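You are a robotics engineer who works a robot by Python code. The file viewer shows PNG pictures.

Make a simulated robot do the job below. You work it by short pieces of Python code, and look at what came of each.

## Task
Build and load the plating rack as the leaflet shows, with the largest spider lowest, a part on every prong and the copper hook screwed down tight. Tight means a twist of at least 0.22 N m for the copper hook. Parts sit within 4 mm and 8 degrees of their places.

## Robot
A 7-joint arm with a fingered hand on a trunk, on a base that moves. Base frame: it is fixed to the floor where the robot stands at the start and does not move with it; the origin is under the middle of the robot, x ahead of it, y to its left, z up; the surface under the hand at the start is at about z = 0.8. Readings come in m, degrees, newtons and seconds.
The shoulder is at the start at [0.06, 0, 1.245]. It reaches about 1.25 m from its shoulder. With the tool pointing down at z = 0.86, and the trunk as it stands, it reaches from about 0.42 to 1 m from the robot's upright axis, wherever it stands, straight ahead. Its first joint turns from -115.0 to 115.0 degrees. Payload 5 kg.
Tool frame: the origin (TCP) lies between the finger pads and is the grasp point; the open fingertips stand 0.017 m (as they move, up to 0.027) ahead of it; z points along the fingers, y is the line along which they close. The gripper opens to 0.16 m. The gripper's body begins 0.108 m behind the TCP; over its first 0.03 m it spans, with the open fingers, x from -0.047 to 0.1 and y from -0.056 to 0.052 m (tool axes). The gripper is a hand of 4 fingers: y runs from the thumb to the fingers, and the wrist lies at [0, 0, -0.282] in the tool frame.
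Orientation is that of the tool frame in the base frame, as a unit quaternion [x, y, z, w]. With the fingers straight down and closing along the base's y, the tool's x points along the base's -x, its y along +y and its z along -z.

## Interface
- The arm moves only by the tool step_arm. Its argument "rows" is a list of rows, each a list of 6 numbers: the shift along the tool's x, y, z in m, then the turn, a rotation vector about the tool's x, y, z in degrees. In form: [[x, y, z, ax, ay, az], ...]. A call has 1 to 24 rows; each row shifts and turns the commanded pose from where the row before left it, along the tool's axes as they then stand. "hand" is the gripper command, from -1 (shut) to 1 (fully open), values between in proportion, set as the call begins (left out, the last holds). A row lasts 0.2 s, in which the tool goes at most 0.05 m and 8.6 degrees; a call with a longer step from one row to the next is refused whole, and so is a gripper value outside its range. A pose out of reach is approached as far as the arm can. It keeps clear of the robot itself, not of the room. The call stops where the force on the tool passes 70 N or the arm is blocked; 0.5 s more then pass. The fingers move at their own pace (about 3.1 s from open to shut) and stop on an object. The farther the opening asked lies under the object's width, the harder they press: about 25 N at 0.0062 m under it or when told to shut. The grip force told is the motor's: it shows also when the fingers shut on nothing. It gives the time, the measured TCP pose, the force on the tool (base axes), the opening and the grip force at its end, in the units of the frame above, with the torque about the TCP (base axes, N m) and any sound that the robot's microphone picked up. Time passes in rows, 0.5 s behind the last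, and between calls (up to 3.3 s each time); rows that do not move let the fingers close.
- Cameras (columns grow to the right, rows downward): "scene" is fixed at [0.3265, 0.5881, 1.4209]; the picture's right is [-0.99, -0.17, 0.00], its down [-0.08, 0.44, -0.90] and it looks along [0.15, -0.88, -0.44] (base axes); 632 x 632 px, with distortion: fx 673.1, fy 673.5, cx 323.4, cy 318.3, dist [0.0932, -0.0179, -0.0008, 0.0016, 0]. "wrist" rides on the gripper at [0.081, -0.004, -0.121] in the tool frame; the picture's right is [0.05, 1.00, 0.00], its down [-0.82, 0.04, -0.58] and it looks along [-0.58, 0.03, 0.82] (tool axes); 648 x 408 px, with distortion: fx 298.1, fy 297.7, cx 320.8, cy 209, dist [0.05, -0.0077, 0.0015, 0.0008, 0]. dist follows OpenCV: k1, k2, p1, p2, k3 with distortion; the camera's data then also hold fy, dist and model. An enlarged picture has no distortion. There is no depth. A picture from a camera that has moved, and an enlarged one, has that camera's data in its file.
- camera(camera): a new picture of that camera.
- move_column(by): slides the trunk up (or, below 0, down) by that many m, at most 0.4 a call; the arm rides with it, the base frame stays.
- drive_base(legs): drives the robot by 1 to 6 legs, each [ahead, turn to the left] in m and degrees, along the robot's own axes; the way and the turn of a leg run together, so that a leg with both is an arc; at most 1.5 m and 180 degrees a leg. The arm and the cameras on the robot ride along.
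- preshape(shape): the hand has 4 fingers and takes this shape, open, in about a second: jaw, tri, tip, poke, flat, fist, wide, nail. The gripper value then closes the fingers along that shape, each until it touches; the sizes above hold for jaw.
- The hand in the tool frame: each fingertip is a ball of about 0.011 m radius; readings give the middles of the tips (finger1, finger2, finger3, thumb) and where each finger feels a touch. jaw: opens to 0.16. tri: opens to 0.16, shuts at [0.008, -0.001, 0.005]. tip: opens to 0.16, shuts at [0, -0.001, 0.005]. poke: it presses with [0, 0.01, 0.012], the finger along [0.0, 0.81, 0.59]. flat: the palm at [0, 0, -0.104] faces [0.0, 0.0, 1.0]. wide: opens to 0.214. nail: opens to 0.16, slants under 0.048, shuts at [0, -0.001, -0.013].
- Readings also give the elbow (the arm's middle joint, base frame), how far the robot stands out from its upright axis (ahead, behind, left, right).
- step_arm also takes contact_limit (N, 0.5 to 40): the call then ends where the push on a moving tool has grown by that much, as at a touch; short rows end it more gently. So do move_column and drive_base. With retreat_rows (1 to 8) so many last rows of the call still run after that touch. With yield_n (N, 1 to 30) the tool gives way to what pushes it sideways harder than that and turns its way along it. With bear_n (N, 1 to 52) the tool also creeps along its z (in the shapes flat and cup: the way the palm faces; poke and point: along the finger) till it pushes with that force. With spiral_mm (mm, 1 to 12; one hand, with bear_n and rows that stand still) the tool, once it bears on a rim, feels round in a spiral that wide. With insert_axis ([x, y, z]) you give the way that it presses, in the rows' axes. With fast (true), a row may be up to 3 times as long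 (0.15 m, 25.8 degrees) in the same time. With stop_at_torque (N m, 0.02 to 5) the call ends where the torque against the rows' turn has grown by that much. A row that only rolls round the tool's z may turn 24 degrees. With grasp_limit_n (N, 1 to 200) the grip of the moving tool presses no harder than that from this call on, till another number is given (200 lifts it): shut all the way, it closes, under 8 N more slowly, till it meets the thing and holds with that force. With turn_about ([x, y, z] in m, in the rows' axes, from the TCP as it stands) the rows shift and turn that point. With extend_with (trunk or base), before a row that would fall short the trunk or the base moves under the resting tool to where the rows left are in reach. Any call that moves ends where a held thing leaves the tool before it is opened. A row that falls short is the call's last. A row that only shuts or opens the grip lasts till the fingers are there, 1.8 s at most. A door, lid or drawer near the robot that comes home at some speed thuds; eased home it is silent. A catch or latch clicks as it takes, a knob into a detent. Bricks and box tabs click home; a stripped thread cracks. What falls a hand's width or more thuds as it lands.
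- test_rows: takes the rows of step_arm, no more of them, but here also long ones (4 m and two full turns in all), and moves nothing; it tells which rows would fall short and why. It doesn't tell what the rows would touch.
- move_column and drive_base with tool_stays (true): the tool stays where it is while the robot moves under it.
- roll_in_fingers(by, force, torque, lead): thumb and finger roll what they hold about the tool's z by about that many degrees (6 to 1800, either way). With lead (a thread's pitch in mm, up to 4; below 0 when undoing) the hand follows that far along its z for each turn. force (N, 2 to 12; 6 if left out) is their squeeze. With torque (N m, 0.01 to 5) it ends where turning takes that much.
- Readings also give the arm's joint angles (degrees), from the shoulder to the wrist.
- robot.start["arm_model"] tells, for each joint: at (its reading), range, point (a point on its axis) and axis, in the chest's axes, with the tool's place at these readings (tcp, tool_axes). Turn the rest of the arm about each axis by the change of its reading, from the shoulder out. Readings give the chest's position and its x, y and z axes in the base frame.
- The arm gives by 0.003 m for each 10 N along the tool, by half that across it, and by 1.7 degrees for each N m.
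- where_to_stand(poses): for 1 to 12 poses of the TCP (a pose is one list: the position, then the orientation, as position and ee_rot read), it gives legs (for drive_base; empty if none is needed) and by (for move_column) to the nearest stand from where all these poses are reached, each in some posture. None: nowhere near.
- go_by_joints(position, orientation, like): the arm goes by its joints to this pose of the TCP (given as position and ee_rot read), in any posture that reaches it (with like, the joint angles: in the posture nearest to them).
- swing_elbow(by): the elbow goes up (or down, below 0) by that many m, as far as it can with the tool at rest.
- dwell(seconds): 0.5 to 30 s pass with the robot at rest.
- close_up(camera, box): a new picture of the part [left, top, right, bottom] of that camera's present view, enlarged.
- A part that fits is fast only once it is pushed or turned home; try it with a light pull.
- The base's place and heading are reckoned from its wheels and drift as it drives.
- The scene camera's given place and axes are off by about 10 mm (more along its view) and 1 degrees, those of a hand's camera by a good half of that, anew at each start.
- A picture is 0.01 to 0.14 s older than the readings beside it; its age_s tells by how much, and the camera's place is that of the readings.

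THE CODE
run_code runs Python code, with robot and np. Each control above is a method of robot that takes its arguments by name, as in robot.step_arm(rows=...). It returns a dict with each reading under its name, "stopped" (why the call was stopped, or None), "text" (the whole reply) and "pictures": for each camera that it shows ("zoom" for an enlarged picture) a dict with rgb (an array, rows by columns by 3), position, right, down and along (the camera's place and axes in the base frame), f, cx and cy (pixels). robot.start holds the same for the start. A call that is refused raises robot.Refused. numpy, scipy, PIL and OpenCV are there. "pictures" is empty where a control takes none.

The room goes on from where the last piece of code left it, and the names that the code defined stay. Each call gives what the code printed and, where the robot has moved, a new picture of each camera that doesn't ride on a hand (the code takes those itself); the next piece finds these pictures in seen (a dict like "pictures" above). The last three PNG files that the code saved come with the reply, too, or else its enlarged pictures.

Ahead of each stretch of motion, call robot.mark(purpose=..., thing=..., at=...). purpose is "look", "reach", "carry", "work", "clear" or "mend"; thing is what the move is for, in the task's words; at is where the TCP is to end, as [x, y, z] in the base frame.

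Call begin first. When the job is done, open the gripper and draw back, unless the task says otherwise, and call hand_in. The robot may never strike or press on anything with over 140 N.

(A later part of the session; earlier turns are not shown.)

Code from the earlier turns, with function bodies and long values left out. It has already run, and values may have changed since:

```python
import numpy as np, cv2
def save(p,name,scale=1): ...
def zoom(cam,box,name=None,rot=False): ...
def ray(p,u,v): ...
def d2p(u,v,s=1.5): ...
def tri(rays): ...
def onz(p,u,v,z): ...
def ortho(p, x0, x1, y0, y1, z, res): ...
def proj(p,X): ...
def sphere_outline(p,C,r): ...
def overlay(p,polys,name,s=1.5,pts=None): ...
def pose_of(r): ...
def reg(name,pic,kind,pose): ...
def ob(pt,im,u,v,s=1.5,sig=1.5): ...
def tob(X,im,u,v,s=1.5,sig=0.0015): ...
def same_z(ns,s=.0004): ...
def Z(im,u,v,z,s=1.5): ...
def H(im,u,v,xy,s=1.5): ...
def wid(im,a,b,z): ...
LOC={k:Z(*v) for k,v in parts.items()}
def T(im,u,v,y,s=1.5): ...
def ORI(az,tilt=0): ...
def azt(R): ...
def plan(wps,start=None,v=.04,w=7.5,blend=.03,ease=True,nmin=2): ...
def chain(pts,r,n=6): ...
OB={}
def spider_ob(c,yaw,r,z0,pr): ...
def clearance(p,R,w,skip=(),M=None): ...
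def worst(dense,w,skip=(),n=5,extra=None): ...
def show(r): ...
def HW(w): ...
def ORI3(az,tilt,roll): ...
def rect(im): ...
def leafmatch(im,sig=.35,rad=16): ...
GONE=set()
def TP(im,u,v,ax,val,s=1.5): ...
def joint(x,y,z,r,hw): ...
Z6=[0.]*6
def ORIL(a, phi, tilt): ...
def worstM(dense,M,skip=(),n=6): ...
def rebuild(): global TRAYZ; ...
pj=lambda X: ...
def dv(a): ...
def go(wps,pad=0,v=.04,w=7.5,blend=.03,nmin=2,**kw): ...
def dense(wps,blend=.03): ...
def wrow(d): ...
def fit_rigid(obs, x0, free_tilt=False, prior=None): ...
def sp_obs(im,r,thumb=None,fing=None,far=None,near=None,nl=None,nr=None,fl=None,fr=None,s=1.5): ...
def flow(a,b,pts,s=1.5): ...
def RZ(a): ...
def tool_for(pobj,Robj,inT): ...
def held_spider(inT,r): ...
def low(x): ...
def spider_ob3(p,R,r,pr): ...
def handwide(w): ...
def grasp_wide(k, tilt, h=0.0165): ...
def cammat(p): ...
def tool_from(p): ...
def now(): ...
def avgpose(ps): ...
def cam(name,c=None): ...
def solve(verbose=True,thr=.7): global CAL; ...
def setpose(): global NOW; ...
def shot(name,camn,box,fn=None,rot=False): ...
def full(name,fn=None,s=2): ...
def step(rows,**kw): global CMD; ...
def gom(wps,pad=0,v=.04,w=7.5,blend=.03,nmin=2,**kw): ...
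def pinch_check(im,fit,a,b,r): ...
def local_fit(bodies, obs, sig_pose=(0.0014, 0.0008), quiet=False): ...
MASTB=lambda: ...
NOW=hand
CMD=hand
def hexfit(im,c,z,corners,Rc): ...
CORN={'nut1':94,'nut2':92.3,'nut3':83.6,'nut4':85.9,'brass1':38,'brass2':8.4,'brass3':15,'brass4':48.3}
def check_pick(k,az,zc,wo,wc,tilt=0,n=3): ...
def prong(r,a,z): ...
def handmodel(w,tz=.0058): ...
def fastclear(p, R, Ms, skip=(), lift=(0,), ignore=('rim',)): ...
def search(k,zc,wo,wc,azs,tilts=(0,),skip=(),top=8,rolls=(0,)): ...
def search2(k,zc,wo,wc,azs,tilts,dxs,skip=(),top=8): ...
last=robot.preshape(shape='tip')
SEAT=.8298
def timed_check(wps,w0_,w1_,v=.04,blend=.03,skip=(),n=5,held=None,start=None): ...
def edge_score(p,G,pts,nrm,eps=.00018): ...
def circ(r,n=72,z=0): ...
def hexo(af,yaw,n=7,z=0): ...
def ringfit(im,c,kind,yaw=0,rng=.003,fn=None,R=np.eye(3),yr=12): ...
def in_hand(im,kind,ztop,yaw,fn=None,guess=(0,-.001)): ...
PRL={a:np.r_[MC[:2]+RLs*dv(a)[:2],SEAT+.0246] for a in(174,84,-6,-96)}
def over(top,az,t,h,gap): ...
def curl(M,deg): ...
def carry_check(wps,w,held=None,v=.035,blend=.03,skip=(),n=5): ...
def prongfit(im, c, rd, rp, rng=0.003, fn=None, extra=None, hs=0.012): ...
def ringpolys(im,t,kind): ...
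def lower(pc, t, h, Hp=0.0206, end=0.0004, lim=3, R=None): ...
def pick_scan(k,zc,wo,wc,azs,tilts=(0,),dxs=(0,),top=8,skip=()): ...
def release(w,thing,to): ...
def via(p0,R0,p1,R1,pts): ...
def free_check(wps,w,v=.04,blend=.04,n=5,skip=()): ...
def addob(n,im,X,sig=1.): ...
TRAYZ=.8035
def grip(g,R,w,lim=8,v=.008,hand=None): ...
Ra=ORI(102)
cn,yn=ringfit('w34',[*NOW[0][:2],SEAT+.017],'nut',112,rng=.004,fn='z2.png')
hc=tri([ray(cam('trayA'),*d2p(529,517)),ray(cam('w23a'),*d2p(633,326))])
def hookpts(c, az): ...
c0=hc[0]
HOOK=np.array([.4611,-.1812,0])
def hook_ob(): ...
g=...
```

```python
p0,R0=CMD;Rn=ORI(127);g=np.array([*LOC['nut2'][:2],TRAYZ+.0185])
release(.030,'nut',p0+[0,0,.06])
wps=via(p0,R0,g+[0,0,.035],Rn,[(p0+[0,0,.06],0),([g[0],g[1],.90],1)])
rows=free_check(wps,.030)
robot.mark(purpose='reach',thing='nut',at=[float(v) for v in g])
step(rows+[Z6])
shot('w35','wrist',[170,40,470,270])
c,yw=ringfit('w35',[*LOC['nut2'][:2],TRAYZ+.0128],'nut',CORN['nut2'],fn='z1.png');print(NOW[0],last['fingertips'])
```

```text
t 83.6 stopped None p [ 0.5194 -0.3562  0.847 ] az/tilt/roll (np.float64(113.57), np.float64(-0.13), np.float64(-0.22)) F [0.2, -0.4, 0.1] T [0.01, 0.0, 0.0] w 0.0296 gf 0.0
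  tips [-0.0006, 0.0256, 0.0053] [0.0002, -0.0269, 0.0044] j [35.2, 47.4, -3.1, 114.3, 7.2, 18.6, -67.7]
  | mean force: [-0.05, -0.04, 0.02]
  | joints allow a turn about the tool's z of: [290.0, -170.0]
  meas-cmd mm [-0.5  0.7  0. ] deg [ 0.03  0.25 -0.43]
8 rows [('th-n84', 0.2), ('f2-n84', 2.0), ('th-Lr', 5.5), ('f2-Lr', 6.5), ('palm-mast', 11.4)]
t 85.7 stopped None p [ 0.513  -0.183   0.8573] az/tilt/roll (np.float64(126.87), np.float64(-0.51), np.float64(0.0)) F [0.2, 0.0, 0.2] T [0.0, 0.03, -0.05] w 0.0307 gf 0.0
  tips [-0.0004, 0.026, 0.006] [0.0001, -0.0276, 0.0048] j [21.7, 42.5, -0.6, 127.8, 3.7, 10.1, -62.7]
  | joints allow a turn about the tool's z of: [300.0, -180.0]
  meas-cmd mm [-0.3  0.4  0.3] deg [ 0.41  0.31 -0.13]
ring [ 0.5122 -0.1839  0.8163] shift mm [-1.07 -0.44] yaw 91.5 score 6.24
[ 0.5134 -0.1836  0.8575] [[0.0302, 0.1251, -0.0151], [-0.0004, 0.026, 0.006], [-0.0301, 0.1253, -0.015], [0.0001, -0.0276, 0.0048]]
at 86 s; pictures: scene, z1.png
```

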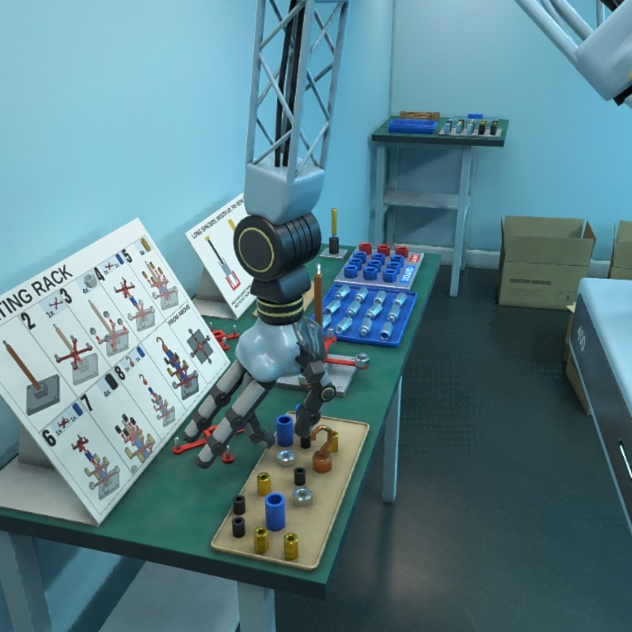

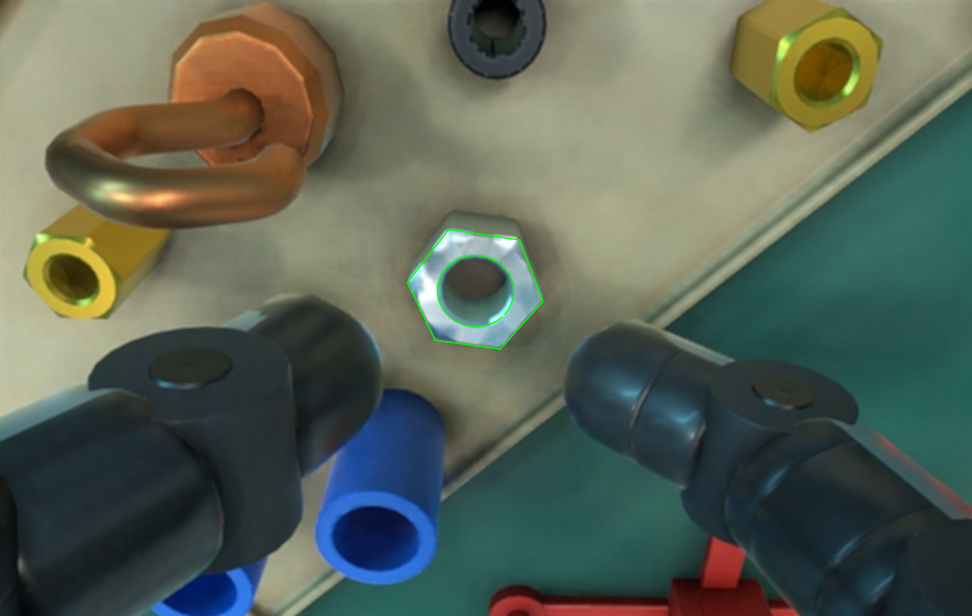

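```python
Rn=ORI(127);g=np.array([c[0],c[1],TRAYZ+.0190])
gom([(g,Rn)],v=.008)
shot('w36','wrist',[170,60,470,290],'z1.png')
if np.linalg.norm(last['contact_force'])<8:
    robot.mark(purpose='work',thing='nut',at=[float(v) for v in g])
    last=robot.roll_in_fingers(by=25,force=4);show(last);setpose();print(last['fingertips'])
    shot('w37','wrist',[170,60,470,290]);c,yw=ringfit('w37',[*c[:2],TRAYZ+.0128],'nut',130,fn='z2.png',yr=28);shot('h37','scene',[240,390,340,490],'z3.png')
```

```text
t 87.1 stopped None p [ 0.5105 -0.1843  0.8221] az/tilt/roll (np.float64(127.02), np.float64(0.1), np.float64(-0.21)) F [0.8, 1.2, -0.2] T [0.03, 0.01, -0.01] w 0.0303 gf 0.1
  tips [-0.0004, 0.026, 0.006] [-0.0005, -0.0272, 0.0037] j [21.4, 46.6, -0.7, 126.9, 3.5, 6.6, -62.3]
  | joints allow a turn about the tool's z of: [300.0, -180.0]
  meas-cmd mm [-1.8 -0.3  0.1] deg [ 0.19  0.34 -0.08]
t 93.4 stopped None p [ 0.5109 -0.1847  0.8221] az/tilt/roll (np.float64(102.18), np.float64(0.23), np.float64(-0.11)) F [0.2, -0.1, 0.1] T [0.0, 0.03, 0.0] w 0.0342 gf 0.0
  tips [0.0, 0.0271, 0.0061] [0.0, -0.0294, 0.0043] j [19.8, 46.7, -2.6, 126.9, 15.0, 6.6, -48.5]
  | mean force: [0.27, -0.29, 0.19]
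  | fingers rolled: 25.0
  | strokes: 1
[[0.0298, 0.1049, -0.0014], [0.0, 0.0271, 0.0061], [-0.0303, 0.1054, -0.0005], [0.0, -0.0294, 0.0043]]
ring [ 0.511  -0.1845  0.8163] shift mm [-1.2  -0.63] yaw 126.2 score 6.9
at 93 s; pictures: scene, z1.png, z2.png, z3.png
```

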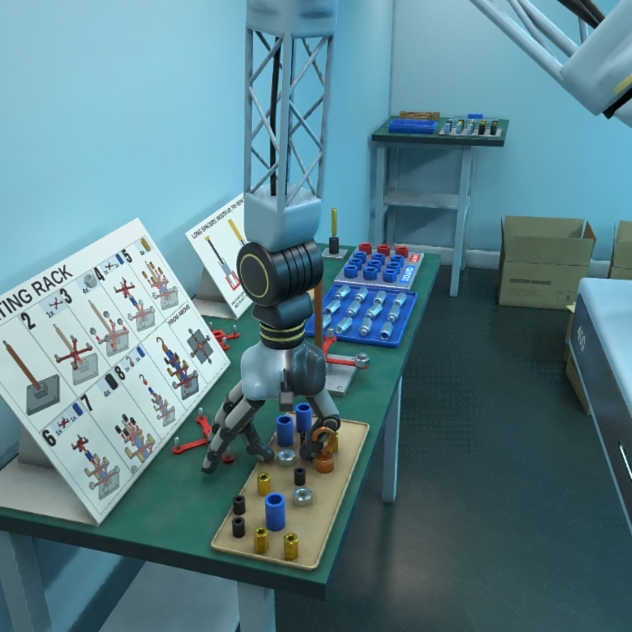

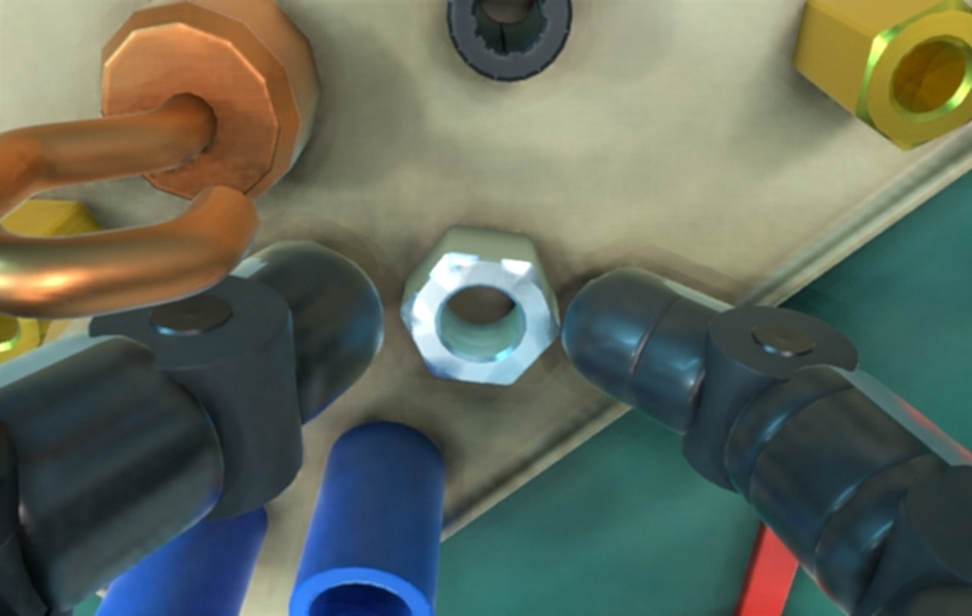

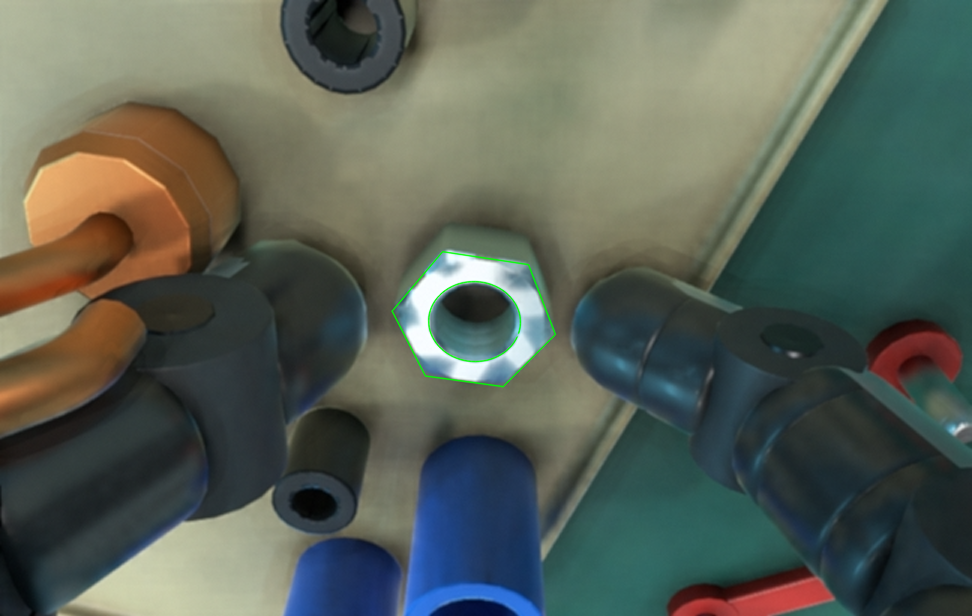

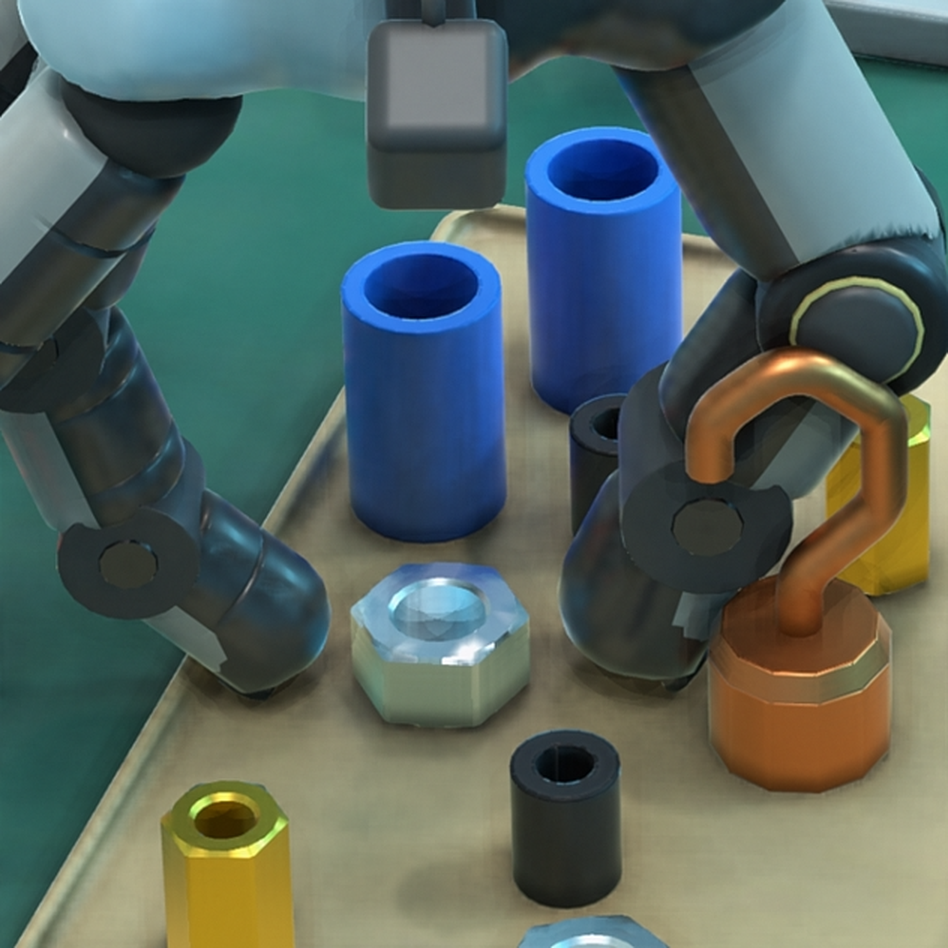

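```python
import inspect
print(HOOK)
CMD=NOW
im=full('wrist','w.png')
```

```text
[ 0.4611 -0.1812  0.    ]
at 93 s; pictures: w.png
```

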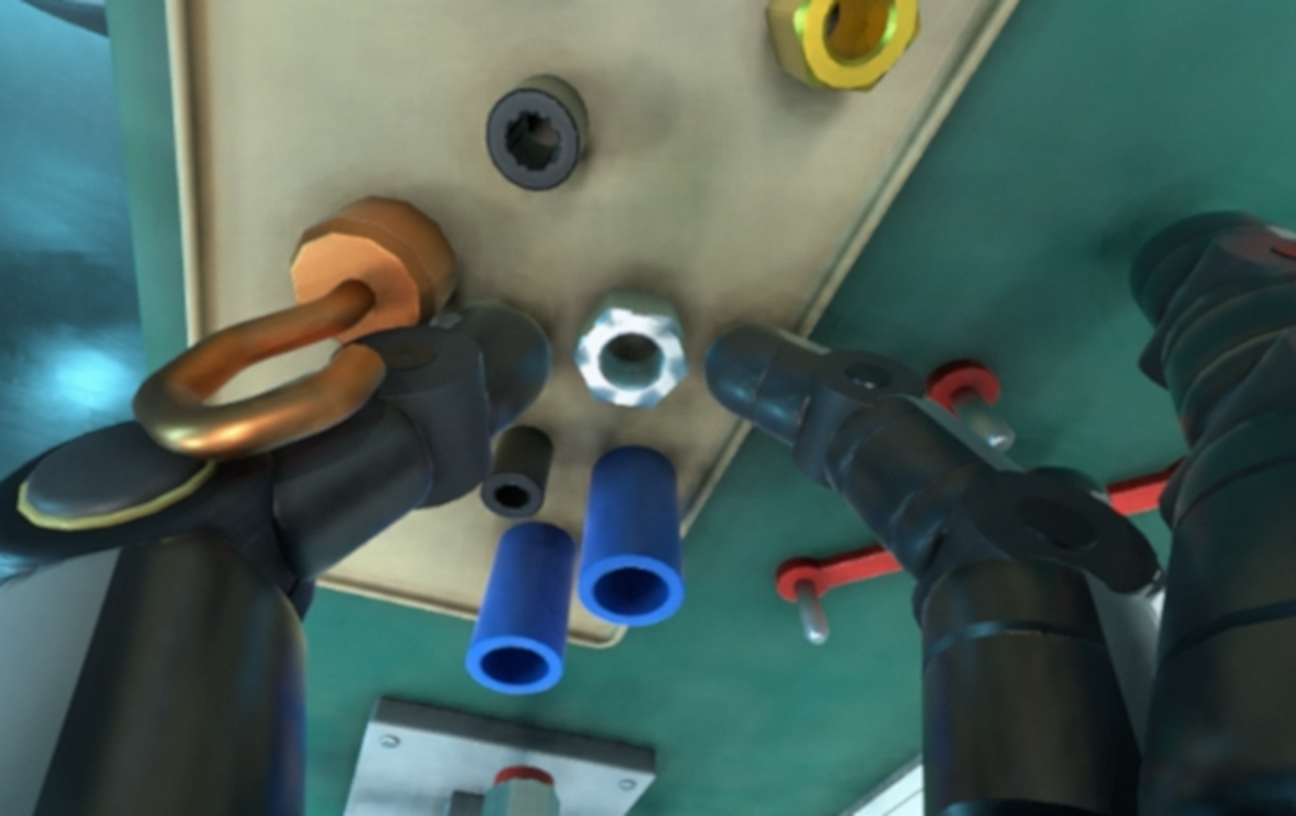

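```python
z=shot('n2c','wrist',[190,90,450,280])
c,y=ringfit('n2c',[0.511,-0.1845,TRAYZ+.0134],'nut',126,fn='a.png')
R=ORI(y);g=np.array([c[0],c[1],TRAYZ+.0195])-R@[0,-.0013,0]
print(g,NOW[0])
robot.mark(purpose='reach',thing='third steel nut',at=[float(v) for v in g])
r=gom([(g,R)],v=.008,w=7,hand=HW(.030),pad=1)
z=shot('n2d','wrist',[190,90,450,280])
c,y=ringfit('n2d',c,'nut',y,fn='b.png');print(NOW[1].T@(c-NOW[0]),azt(NOW[1]),last['contact_force'])
im=full('wrist','w.png')
```

```text
ring [ 0.511  -0.184   0.8169] shift mm [-0.03  0.49] yaw 125.5 score 6.86
[ 0.512  -0.1833  0.823 ] [ 0.5118 -0.1845  0.8233]
t 94.4 stopped stopped in row 3: the held thing left the tool; the commanded pose is now the measured one p [ 0.5115 -0.1843  0.8222] az/tilt/roll (np.float64(108.64), np.float64(0.07), np.float64(-0.09)) F [-0.1, 0.9, -0.1] T [0.0, 0.0, 0.02] w 0.0262 gf 4.2
  tips [-0.0001, 0.0205, 0.0042] [0.0, -0.0249, 0.0029] j [20.3, 46.7, -1.9, 126.9, 11.4, 6.5, -51.6]
  | touch: [-, [-0.0023, 0.0116, 0.0049], -, [0.002, -0.0144, 0.0049]]
  | joints allow a turn about the tool's z of: [280.0, -200.0]
  | stopped in row 3: the held thing left the tool; the commanded pose is now the measured one
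ring [ 0.5097 -0.185   0.8169] shift mm [-1.24 -1.03] yaw 119.3 score 6.58
[-0.0001 -0.0021  0.0057] (np.float64(108.67), np.float64(0.1), np.float64(-0.11)) [-0.1, 0.9, -0.1]
at 94 s; pictures: scene, a.png, b.png, w.png
```

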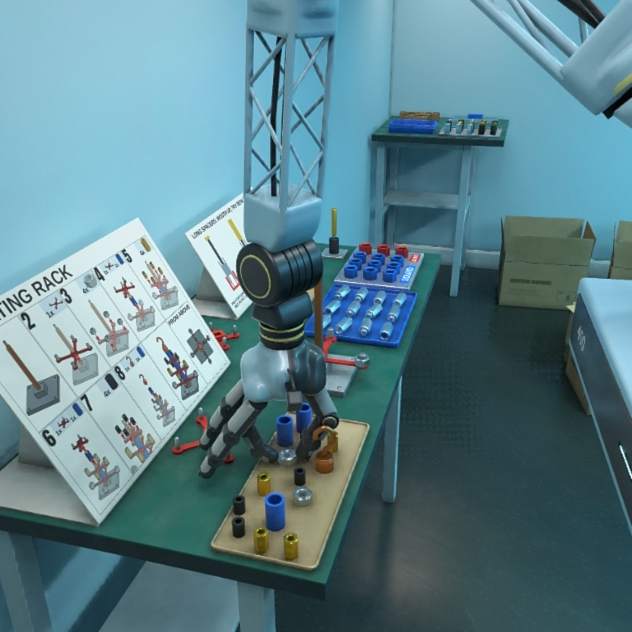

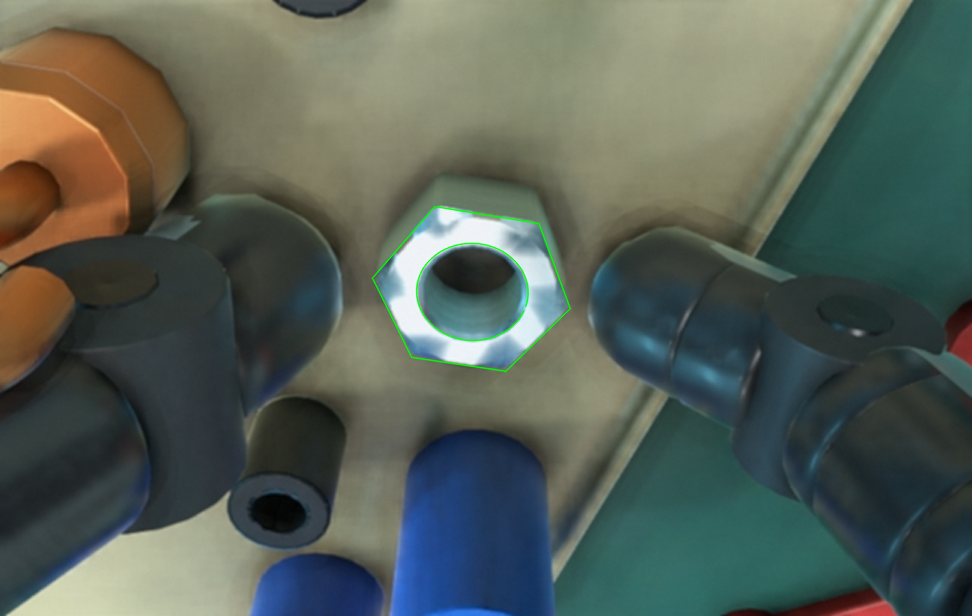

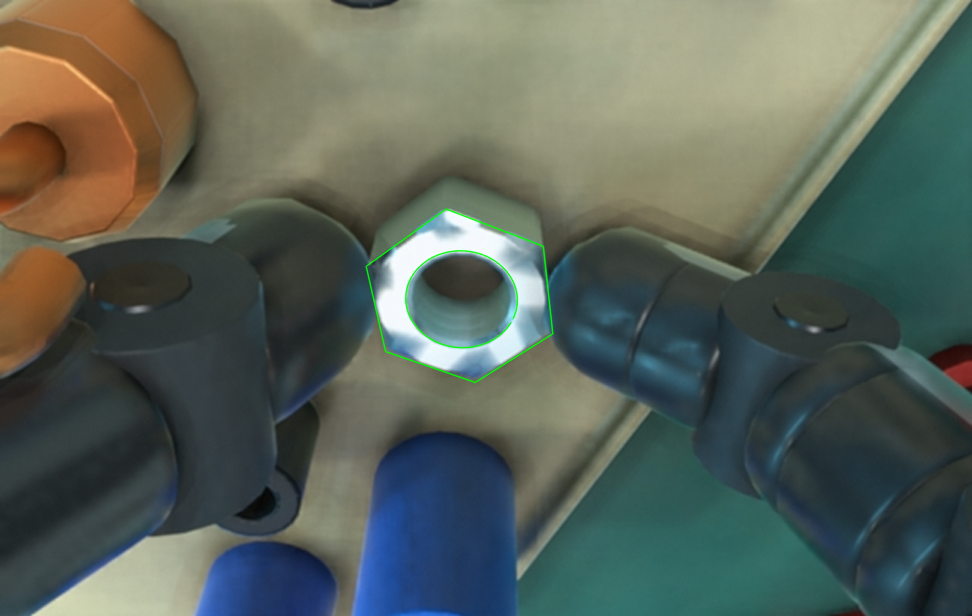

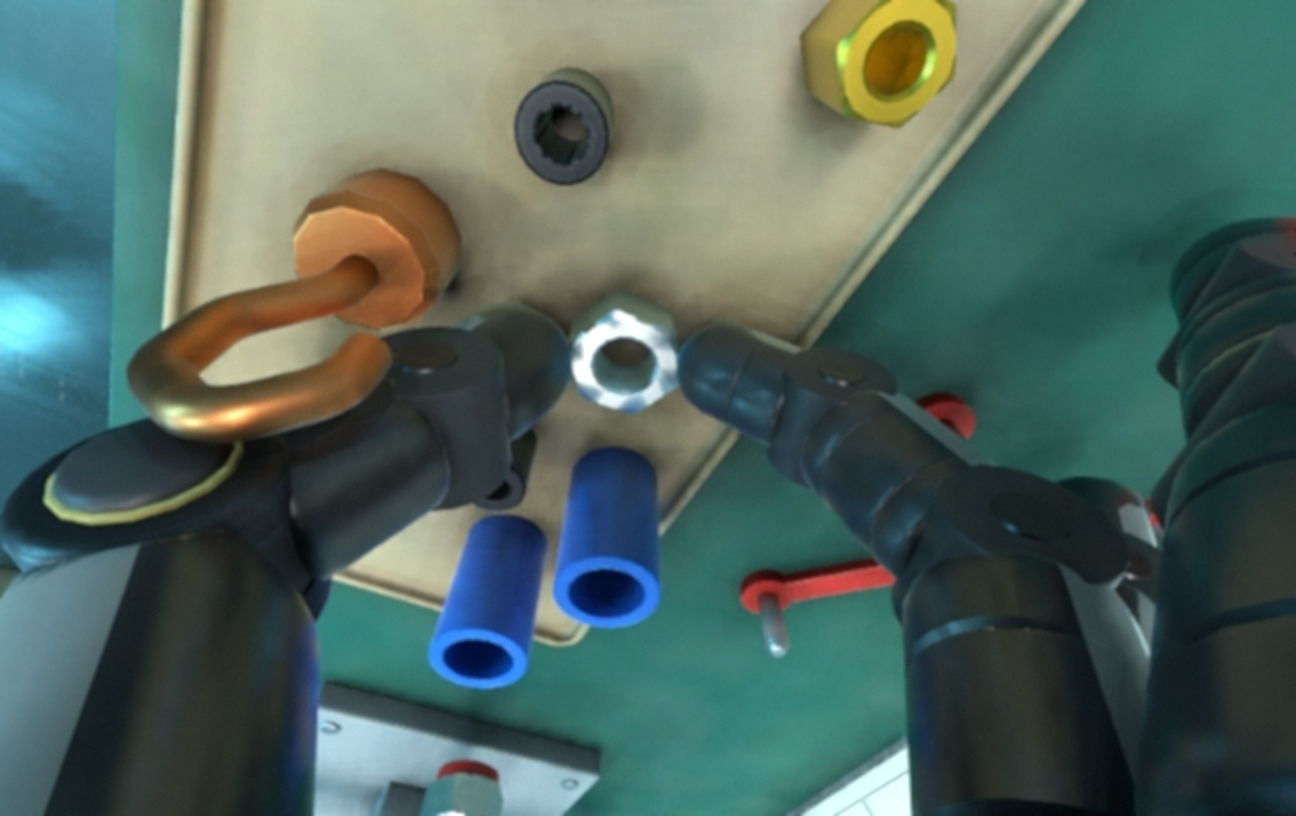

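```python
R=ORI(119.3);g=np.array([c[0],c[1],NOW[0][2]])-R@[0,-.0013,0]
print(g)
rows,_,_=plan([(g,R)],start=NOW,v=.008,w=6)
r=step([Z6]+rows+[Z6],hand=HW(.032))
z=shot('n2e','wrist',[190,90,450,280])
c,y=ringfit('n2e',c,'nut',y,fn='b.png');print(NOW[1].T@(c-NOW[0]),azt(NOW[1]),last['contact_force'],last['fingertips'])
im=full('wrist','w.png')
```

```text
[ 0.5109 -0.1844  0.8225]
t 96.7 stopped None p [ 0.5105 -0.1841  0.8221] az/tilt/roll (np.float64(119.07), np.float64(0.06), np.float64(-0.1)) F [-0.2, 0.6, 0.9] T [0.02, 0.01, -0.02] w 0.0319 gf 0.1
  tips [0.0001, 0.0266, 0.0065] [0.0001, -0.028, 0.0041] j [21.1, 46.6, -1.1, 127.0, 6.0, 6.4, -56.9]
  | joints allow a turn about the tool's z of: [290.0, -190.0]
  meas-cmd mm [-0.4  0.3 -0.4] deg [-0.1   0.06 -0.23]
ring [ 0.51   -0.1853  0.8169] shift mm [ 0.25 -0.3 ] yaw 120.0 score 6.94
[-0.0001 -0.0009  0.0062] (np.float64(119.1), np.float64(0.06), np.float64(-0.1)) [-0.2, 0.6, 0.9] [[0.0303, 0.1202, -0.0107], [0.0001, 0.0266, 0.0065], [-0.0293, 0.1214, -0.0134], [0.0001, -0.028, 0.0041]]
at 97 s; pictures: scene, b.png, w.png
```

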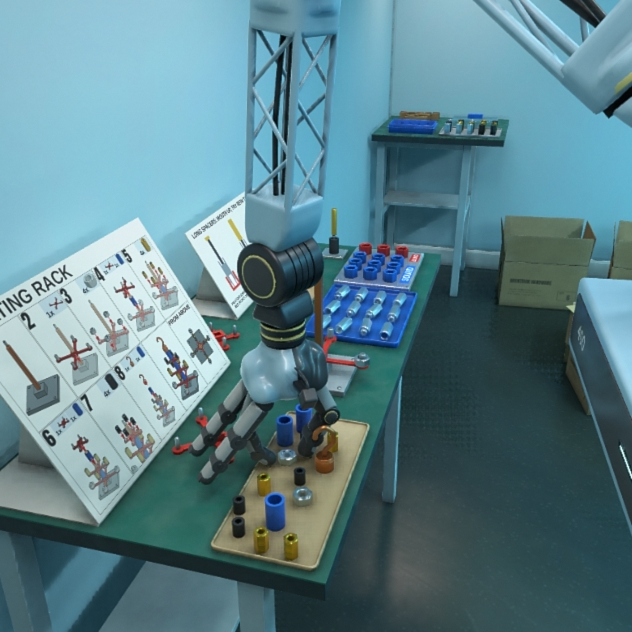

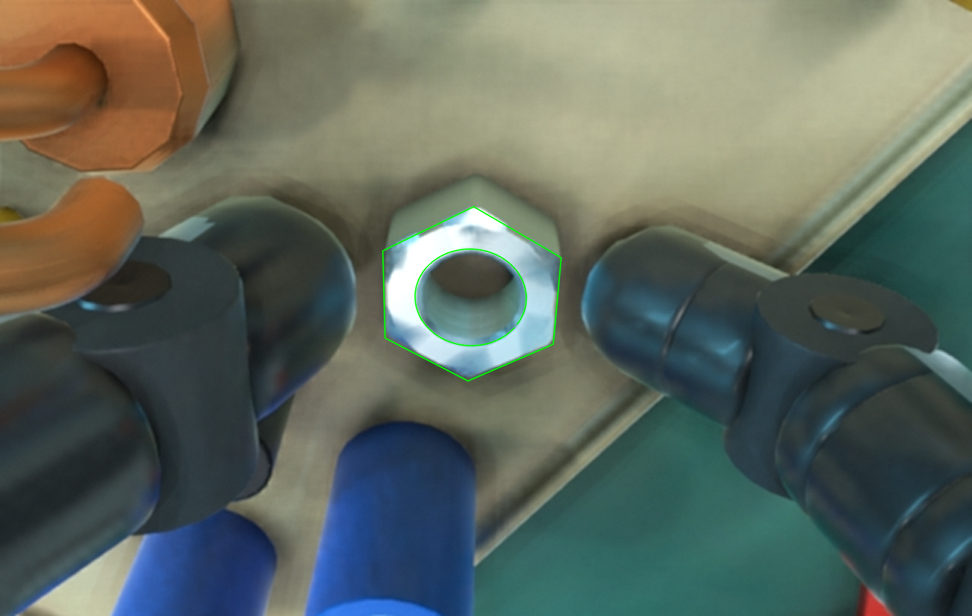

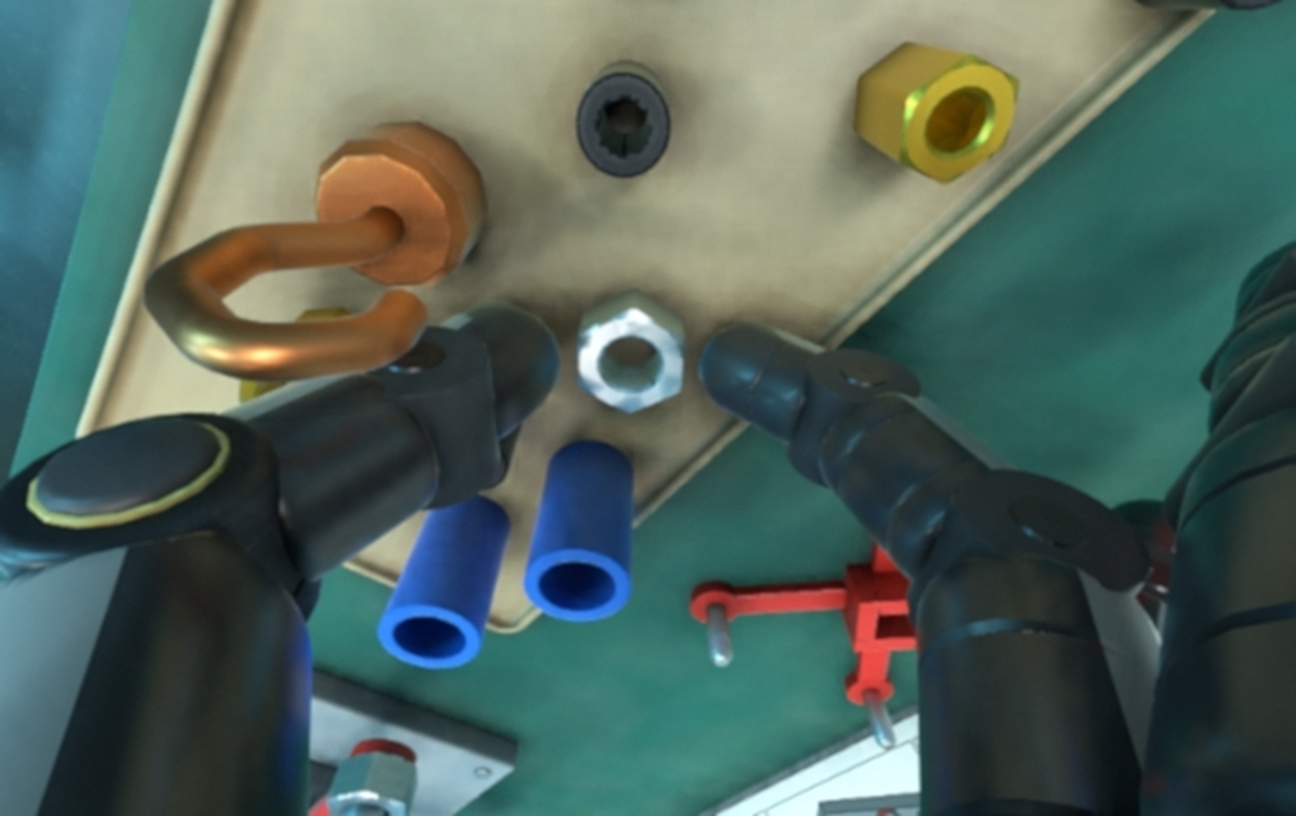

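```python
z=shot('hk1','wrist',[50,40,290,220],'h.png')
print(PRL)
t0=np.array([0,-.001,.0062])
p1,R1=over(PRL[-6],-6,t0,.0134,.024);print(p1)
p0,R0=NOW
wps=via(p0,R0,p1,R1,[(p0+[0,0,.065],0.02),((.545,-.27,.915),.45),((.590,-.38,.915),.9)])
HOOK=np.array([.459,-.181,0]);OB['hook']=hook_ob()
rows=carry_check(wps,.024,held=[[0,-.001,.012,.014]],v=.03,skip=('nut2',),n=8)
```

```text
{174: array([ 0.4341, -0.4267,  0.8544]), 84: array([ 0.5193, -0.3577,  0.8544]), -6: array([ 0.5883, -0.4429,  0.8544]), -96: array([ 0.5031, -0.5119,  0.8544])}
[ 0.5882 -0.4439  0.898 ]
21 rows [('f3-M', -2.0), ('th-hook', 5.6), ('th-blk1', 7.4), ('f2-rim', 10.5), ('f1-rim', 12.5), ('th-brass1', 15.6)]
at 97 s; pictures: h.png
```

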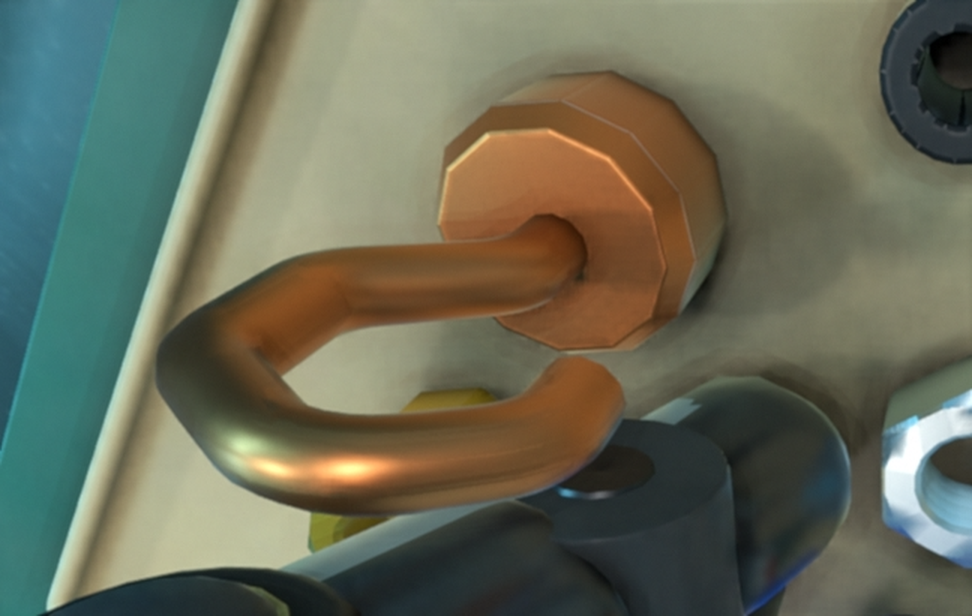

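```python
robot.mark(purpose='carry',thing='third steel nut',at=[float(v) for v in p1-[0,0,.044]])
r=step([wrow([0,0,-.0005]),wrow([0,0,-.0001]),wrow([0,0,-.0001])],hand=HW(.012),grasp_limit_n=7)
if last['grip_width']>.021 and last['gripper_force']>3:
    p0,R0=CMD
    wps=via(p0,R0,p1,R1,[(p0+[0,0,.065],0.02),((.545,-.27,.915),.45),((.590,-.38,.915),.9)])
    r=go(wps,v=.03,blend=.03)
    GONE.add('nut2');OB.pop('nut2',None)
    z=shot('n2f','wrist',[215,50,425,230])
    t,dy=in_hand('n2f','nut',.0062,-6,'a.png')
    pc=prongfit('n2f',PRL[-6]-[0,0,.0206],.0108,.006,'b.png')
```

```text
t 98.0 stopped None p [ 0.5104 -0.1843  0.8218] az/tilt/roll (np.float64(119.07), np.float64(0.06), np.float64(-0.1)) F [-0.2, -0.4, 1.5] T [-0.01, 0.03, -0.02] w 0.0203 gf 6.6
  tips [-0.0001, 0.0203, 0.0059] [0.0003, -0.0231, 0.0044] j [21.0, 46.6, -1.2, 127.0, 6.0, 6.5, -56.9]
  | touch: [-, [0.0003, 0.0119, 0.0061], -, [0.0003, -0.0158, 0.0081]]
  | joints allow a turn about the tool's z of: [290.0, -190.0]
  meas-cmd mm [-0.5  0.1 -0. ] deg [-0.1   0.06 -0.23]
at 98 s; pictures: scene
```

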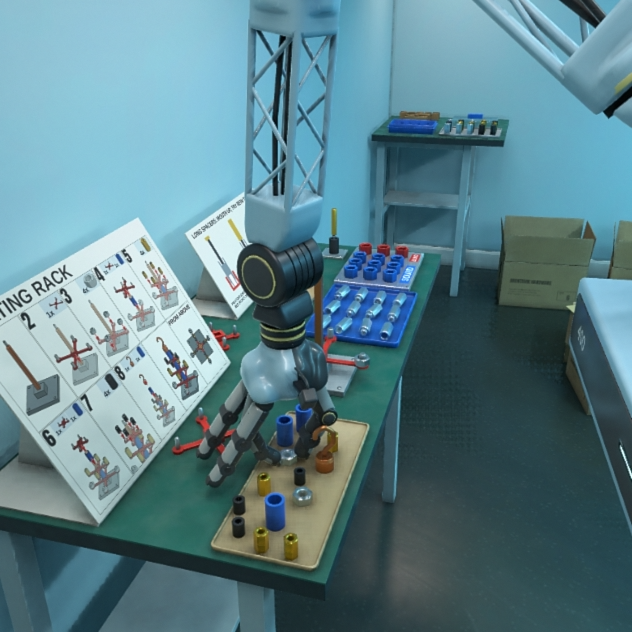

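```python
z=shot('n2g','wrist',[215,90,425,250])
t,dy=in_hand('n2g','nut',.0062,119,'c.png')
if abs(t[0])<.002 and abs(dy)<8:
    p1,R1=over(PRL[-6],-6-dy,t,.0134,.024)
    p0,R0=CMD
    wps=via(p0,R0,p1,R1,[(p0+[0,0,.065],0.02),((.545,-.27,.915),.45),((.590,-.38,.915),.9)])
    r=go(wps,v=.03,blend=.03)
    GONE.add('nut2');OB.pop('nut2',None)
    z=shot('n2f','wrist',[215,50,425,230])
    t,dy=in_hand('n2f','nut',.0062,-6,'a.png')
    pc=prongfit('n2f',PRL[-6]-[0,0,.0206],.0108,.006,'b.png')
```

```text
ring [ 0.5095 -0.186   0.8167] shift mm [-0.2 -0.5] yaw 119.1 score 6.02
  in tool mm [-0.34 -1.42  6.2 ] flats off by 0.0
t 102.7 stopped None p [ 0.5883 -0.4443  0.8995] az/tilt/roll (np.float64(-5.73), np.float64(-0.23), np.float64(-0.01)) F [0.2, -0.2, -0.6] T [0.05, -0.02, -0.04] w 0.0197 gf 7.1
  tips [-0.0001, 0.0203, 0.0059] [0.0003, -0.0231, 0.0044] j [16.8, 53.9, -32.6, 98.7, 42.7, 40.3, 23.3]
  | touch: [-, [-0.0001, 0.0118, 0.0063], -, [0.0, -0.0117, 0.0057]]
  | joints allow a turn about the tool's z of: [160.0, -270.0]
  meas-cmd mm [-0.2  0.   1.5] deg [-0.01 -0.23  0.29]
ring [ 0.588  -0.4433  0.8932] shift mm [-0.23  0.14] yaw -5.4 score 6.32
  in tool mm [-0.24 -1.12  6.2 ] flats off by 0.4
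Traceback (most recent call last):
  File "code88", line 11, in <module>
    pc=prongfit('n2f',PRL[-6]-[0,0,.0206],.0108,.006,'b.png')
  File "code66", line 10, in prongfit
    Pm=np.vstack([m[0] for m in ms]);Nm=np.vstack([m[1] for m in ms]);gs=np.arange(-rng,rng+1e-9,.0003)
                                                                                   ^^^^
TypeError: bad operand type for unary -: 'str'
at 103 s; pictures: scene, c.png, a.png
```

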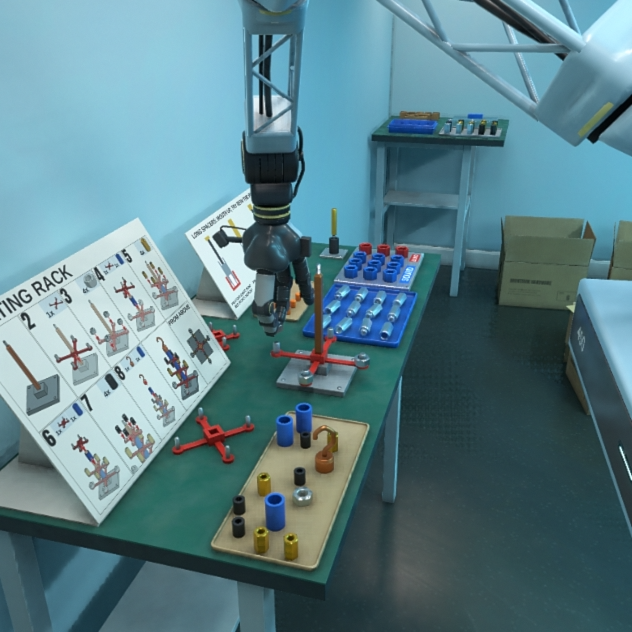

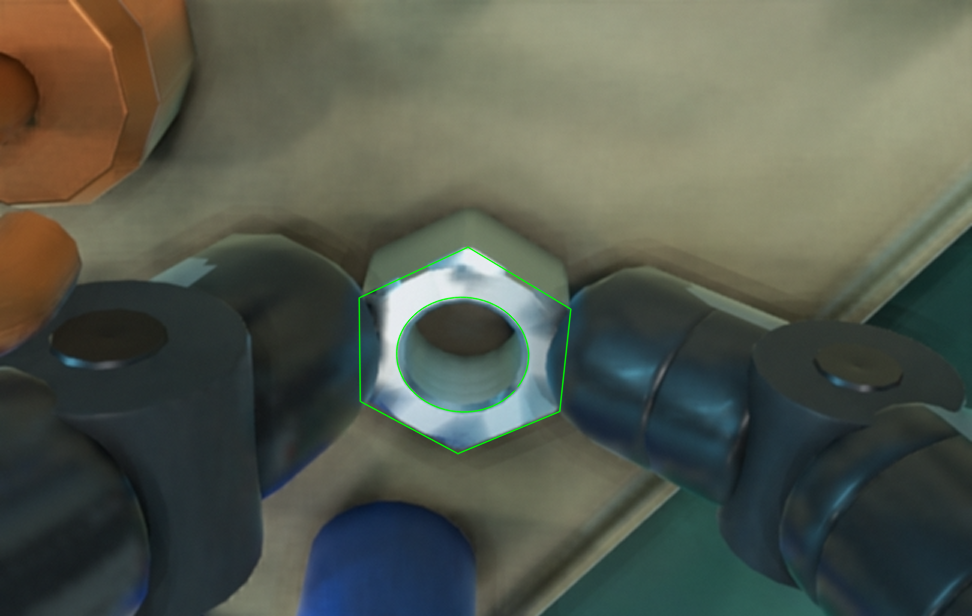

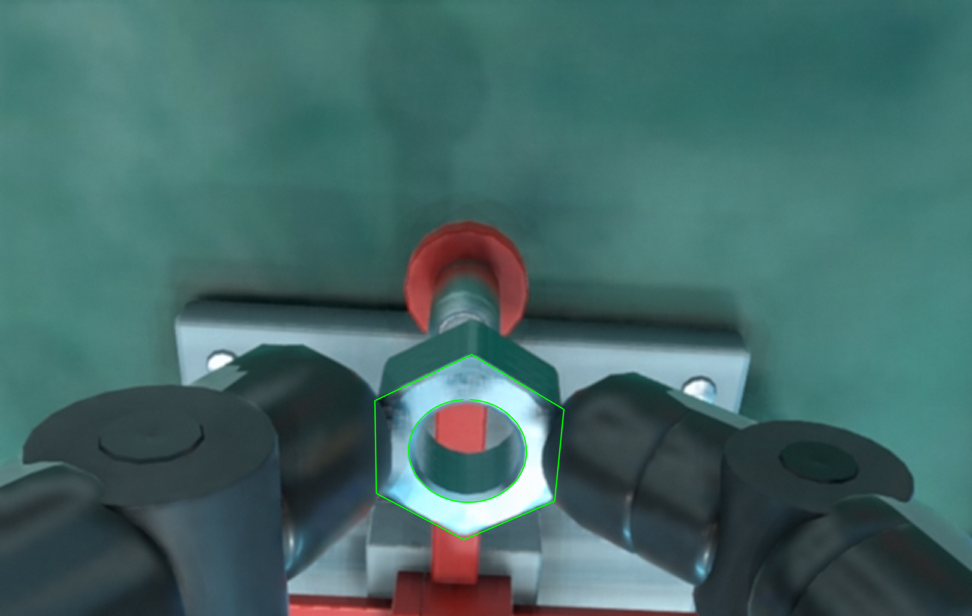

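```python
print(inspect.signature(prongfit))
pc=prongfit('n2f',PRL[-6]-[0,0,.0206],.0108,.006,fn='b.png')
print(NOW[0]+NOW[1]@t)
```

```text
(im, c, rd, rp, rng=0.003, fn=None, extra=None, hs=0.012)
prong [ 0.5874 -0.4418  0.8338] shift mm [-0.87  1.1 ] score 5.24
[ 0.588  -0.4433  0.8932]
at 103 s; pictures: b.png
```

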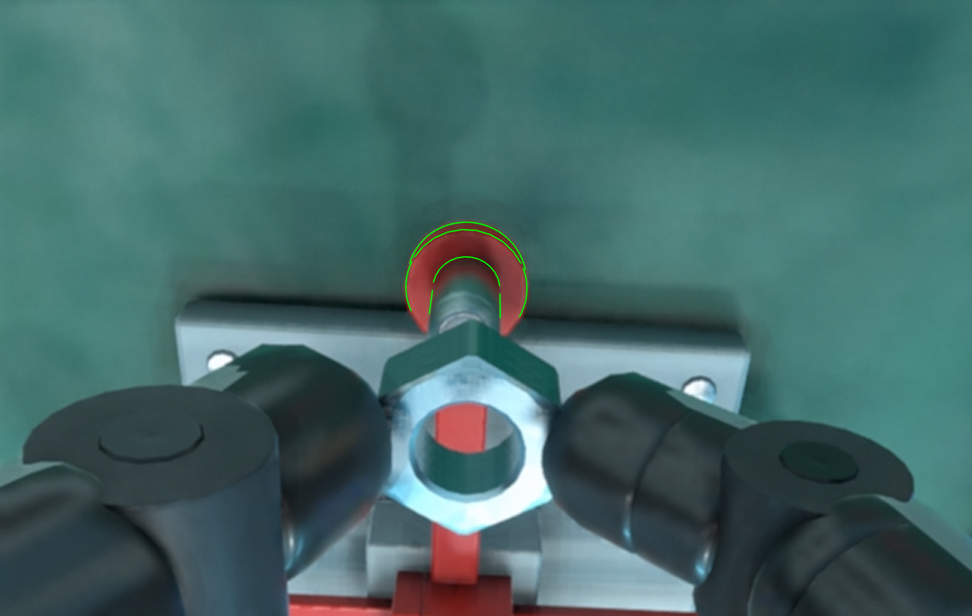

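```python
r=lower(pc,t,.0134)
z=shot('n2h','wrist',[215,70,425,250])
t2,dy2=in_hand('n2h','nut',.0062,-6,'a.png')
print((NOW[0]+NOW[1]@t2)-pc)
```

```text
t 105.4 stopped None p [ 0.5874 -0.4437  0.8542] az/tilt/roll (np.float64(-6.07), np.float64(-0.01), np.float64(0.11)) F [0.5, 0.1, -0.1] T [-0.01, 0.04, -0.03] w 0.0197 gf 6.7
  tips [-0.0001, 0.0203, 0.0059] [0.0003, -0.0231, 0.0044] j [18.3, 57.4, -30.2, 97.9, 44.4, 37.2, 22.5]
  | mean force: [-0.01, 0.2, 0.42]
  | touch: [-, [-0.0002, 0.0127, 0.0046], -, [-0.0001, -0.0118, 0.0059]]
  | joints allow a turn about the tool's z of: [160.0, -270.0]
  meas-cmd mm [-0.3 -0.9  1.8] deg [-0.11  0.01 -0.05]
ring [ 0.5872 -0.4425  0.848 ] shift mm [-0.24  0.16] yaw -6.2 score 5.75
  in tool mm [-0.26 -1.13  6.2 ] flats off by -0.1
[-0.0002 -0.0007  0.0142]
at 105 s; pictures: scene, a.png
```

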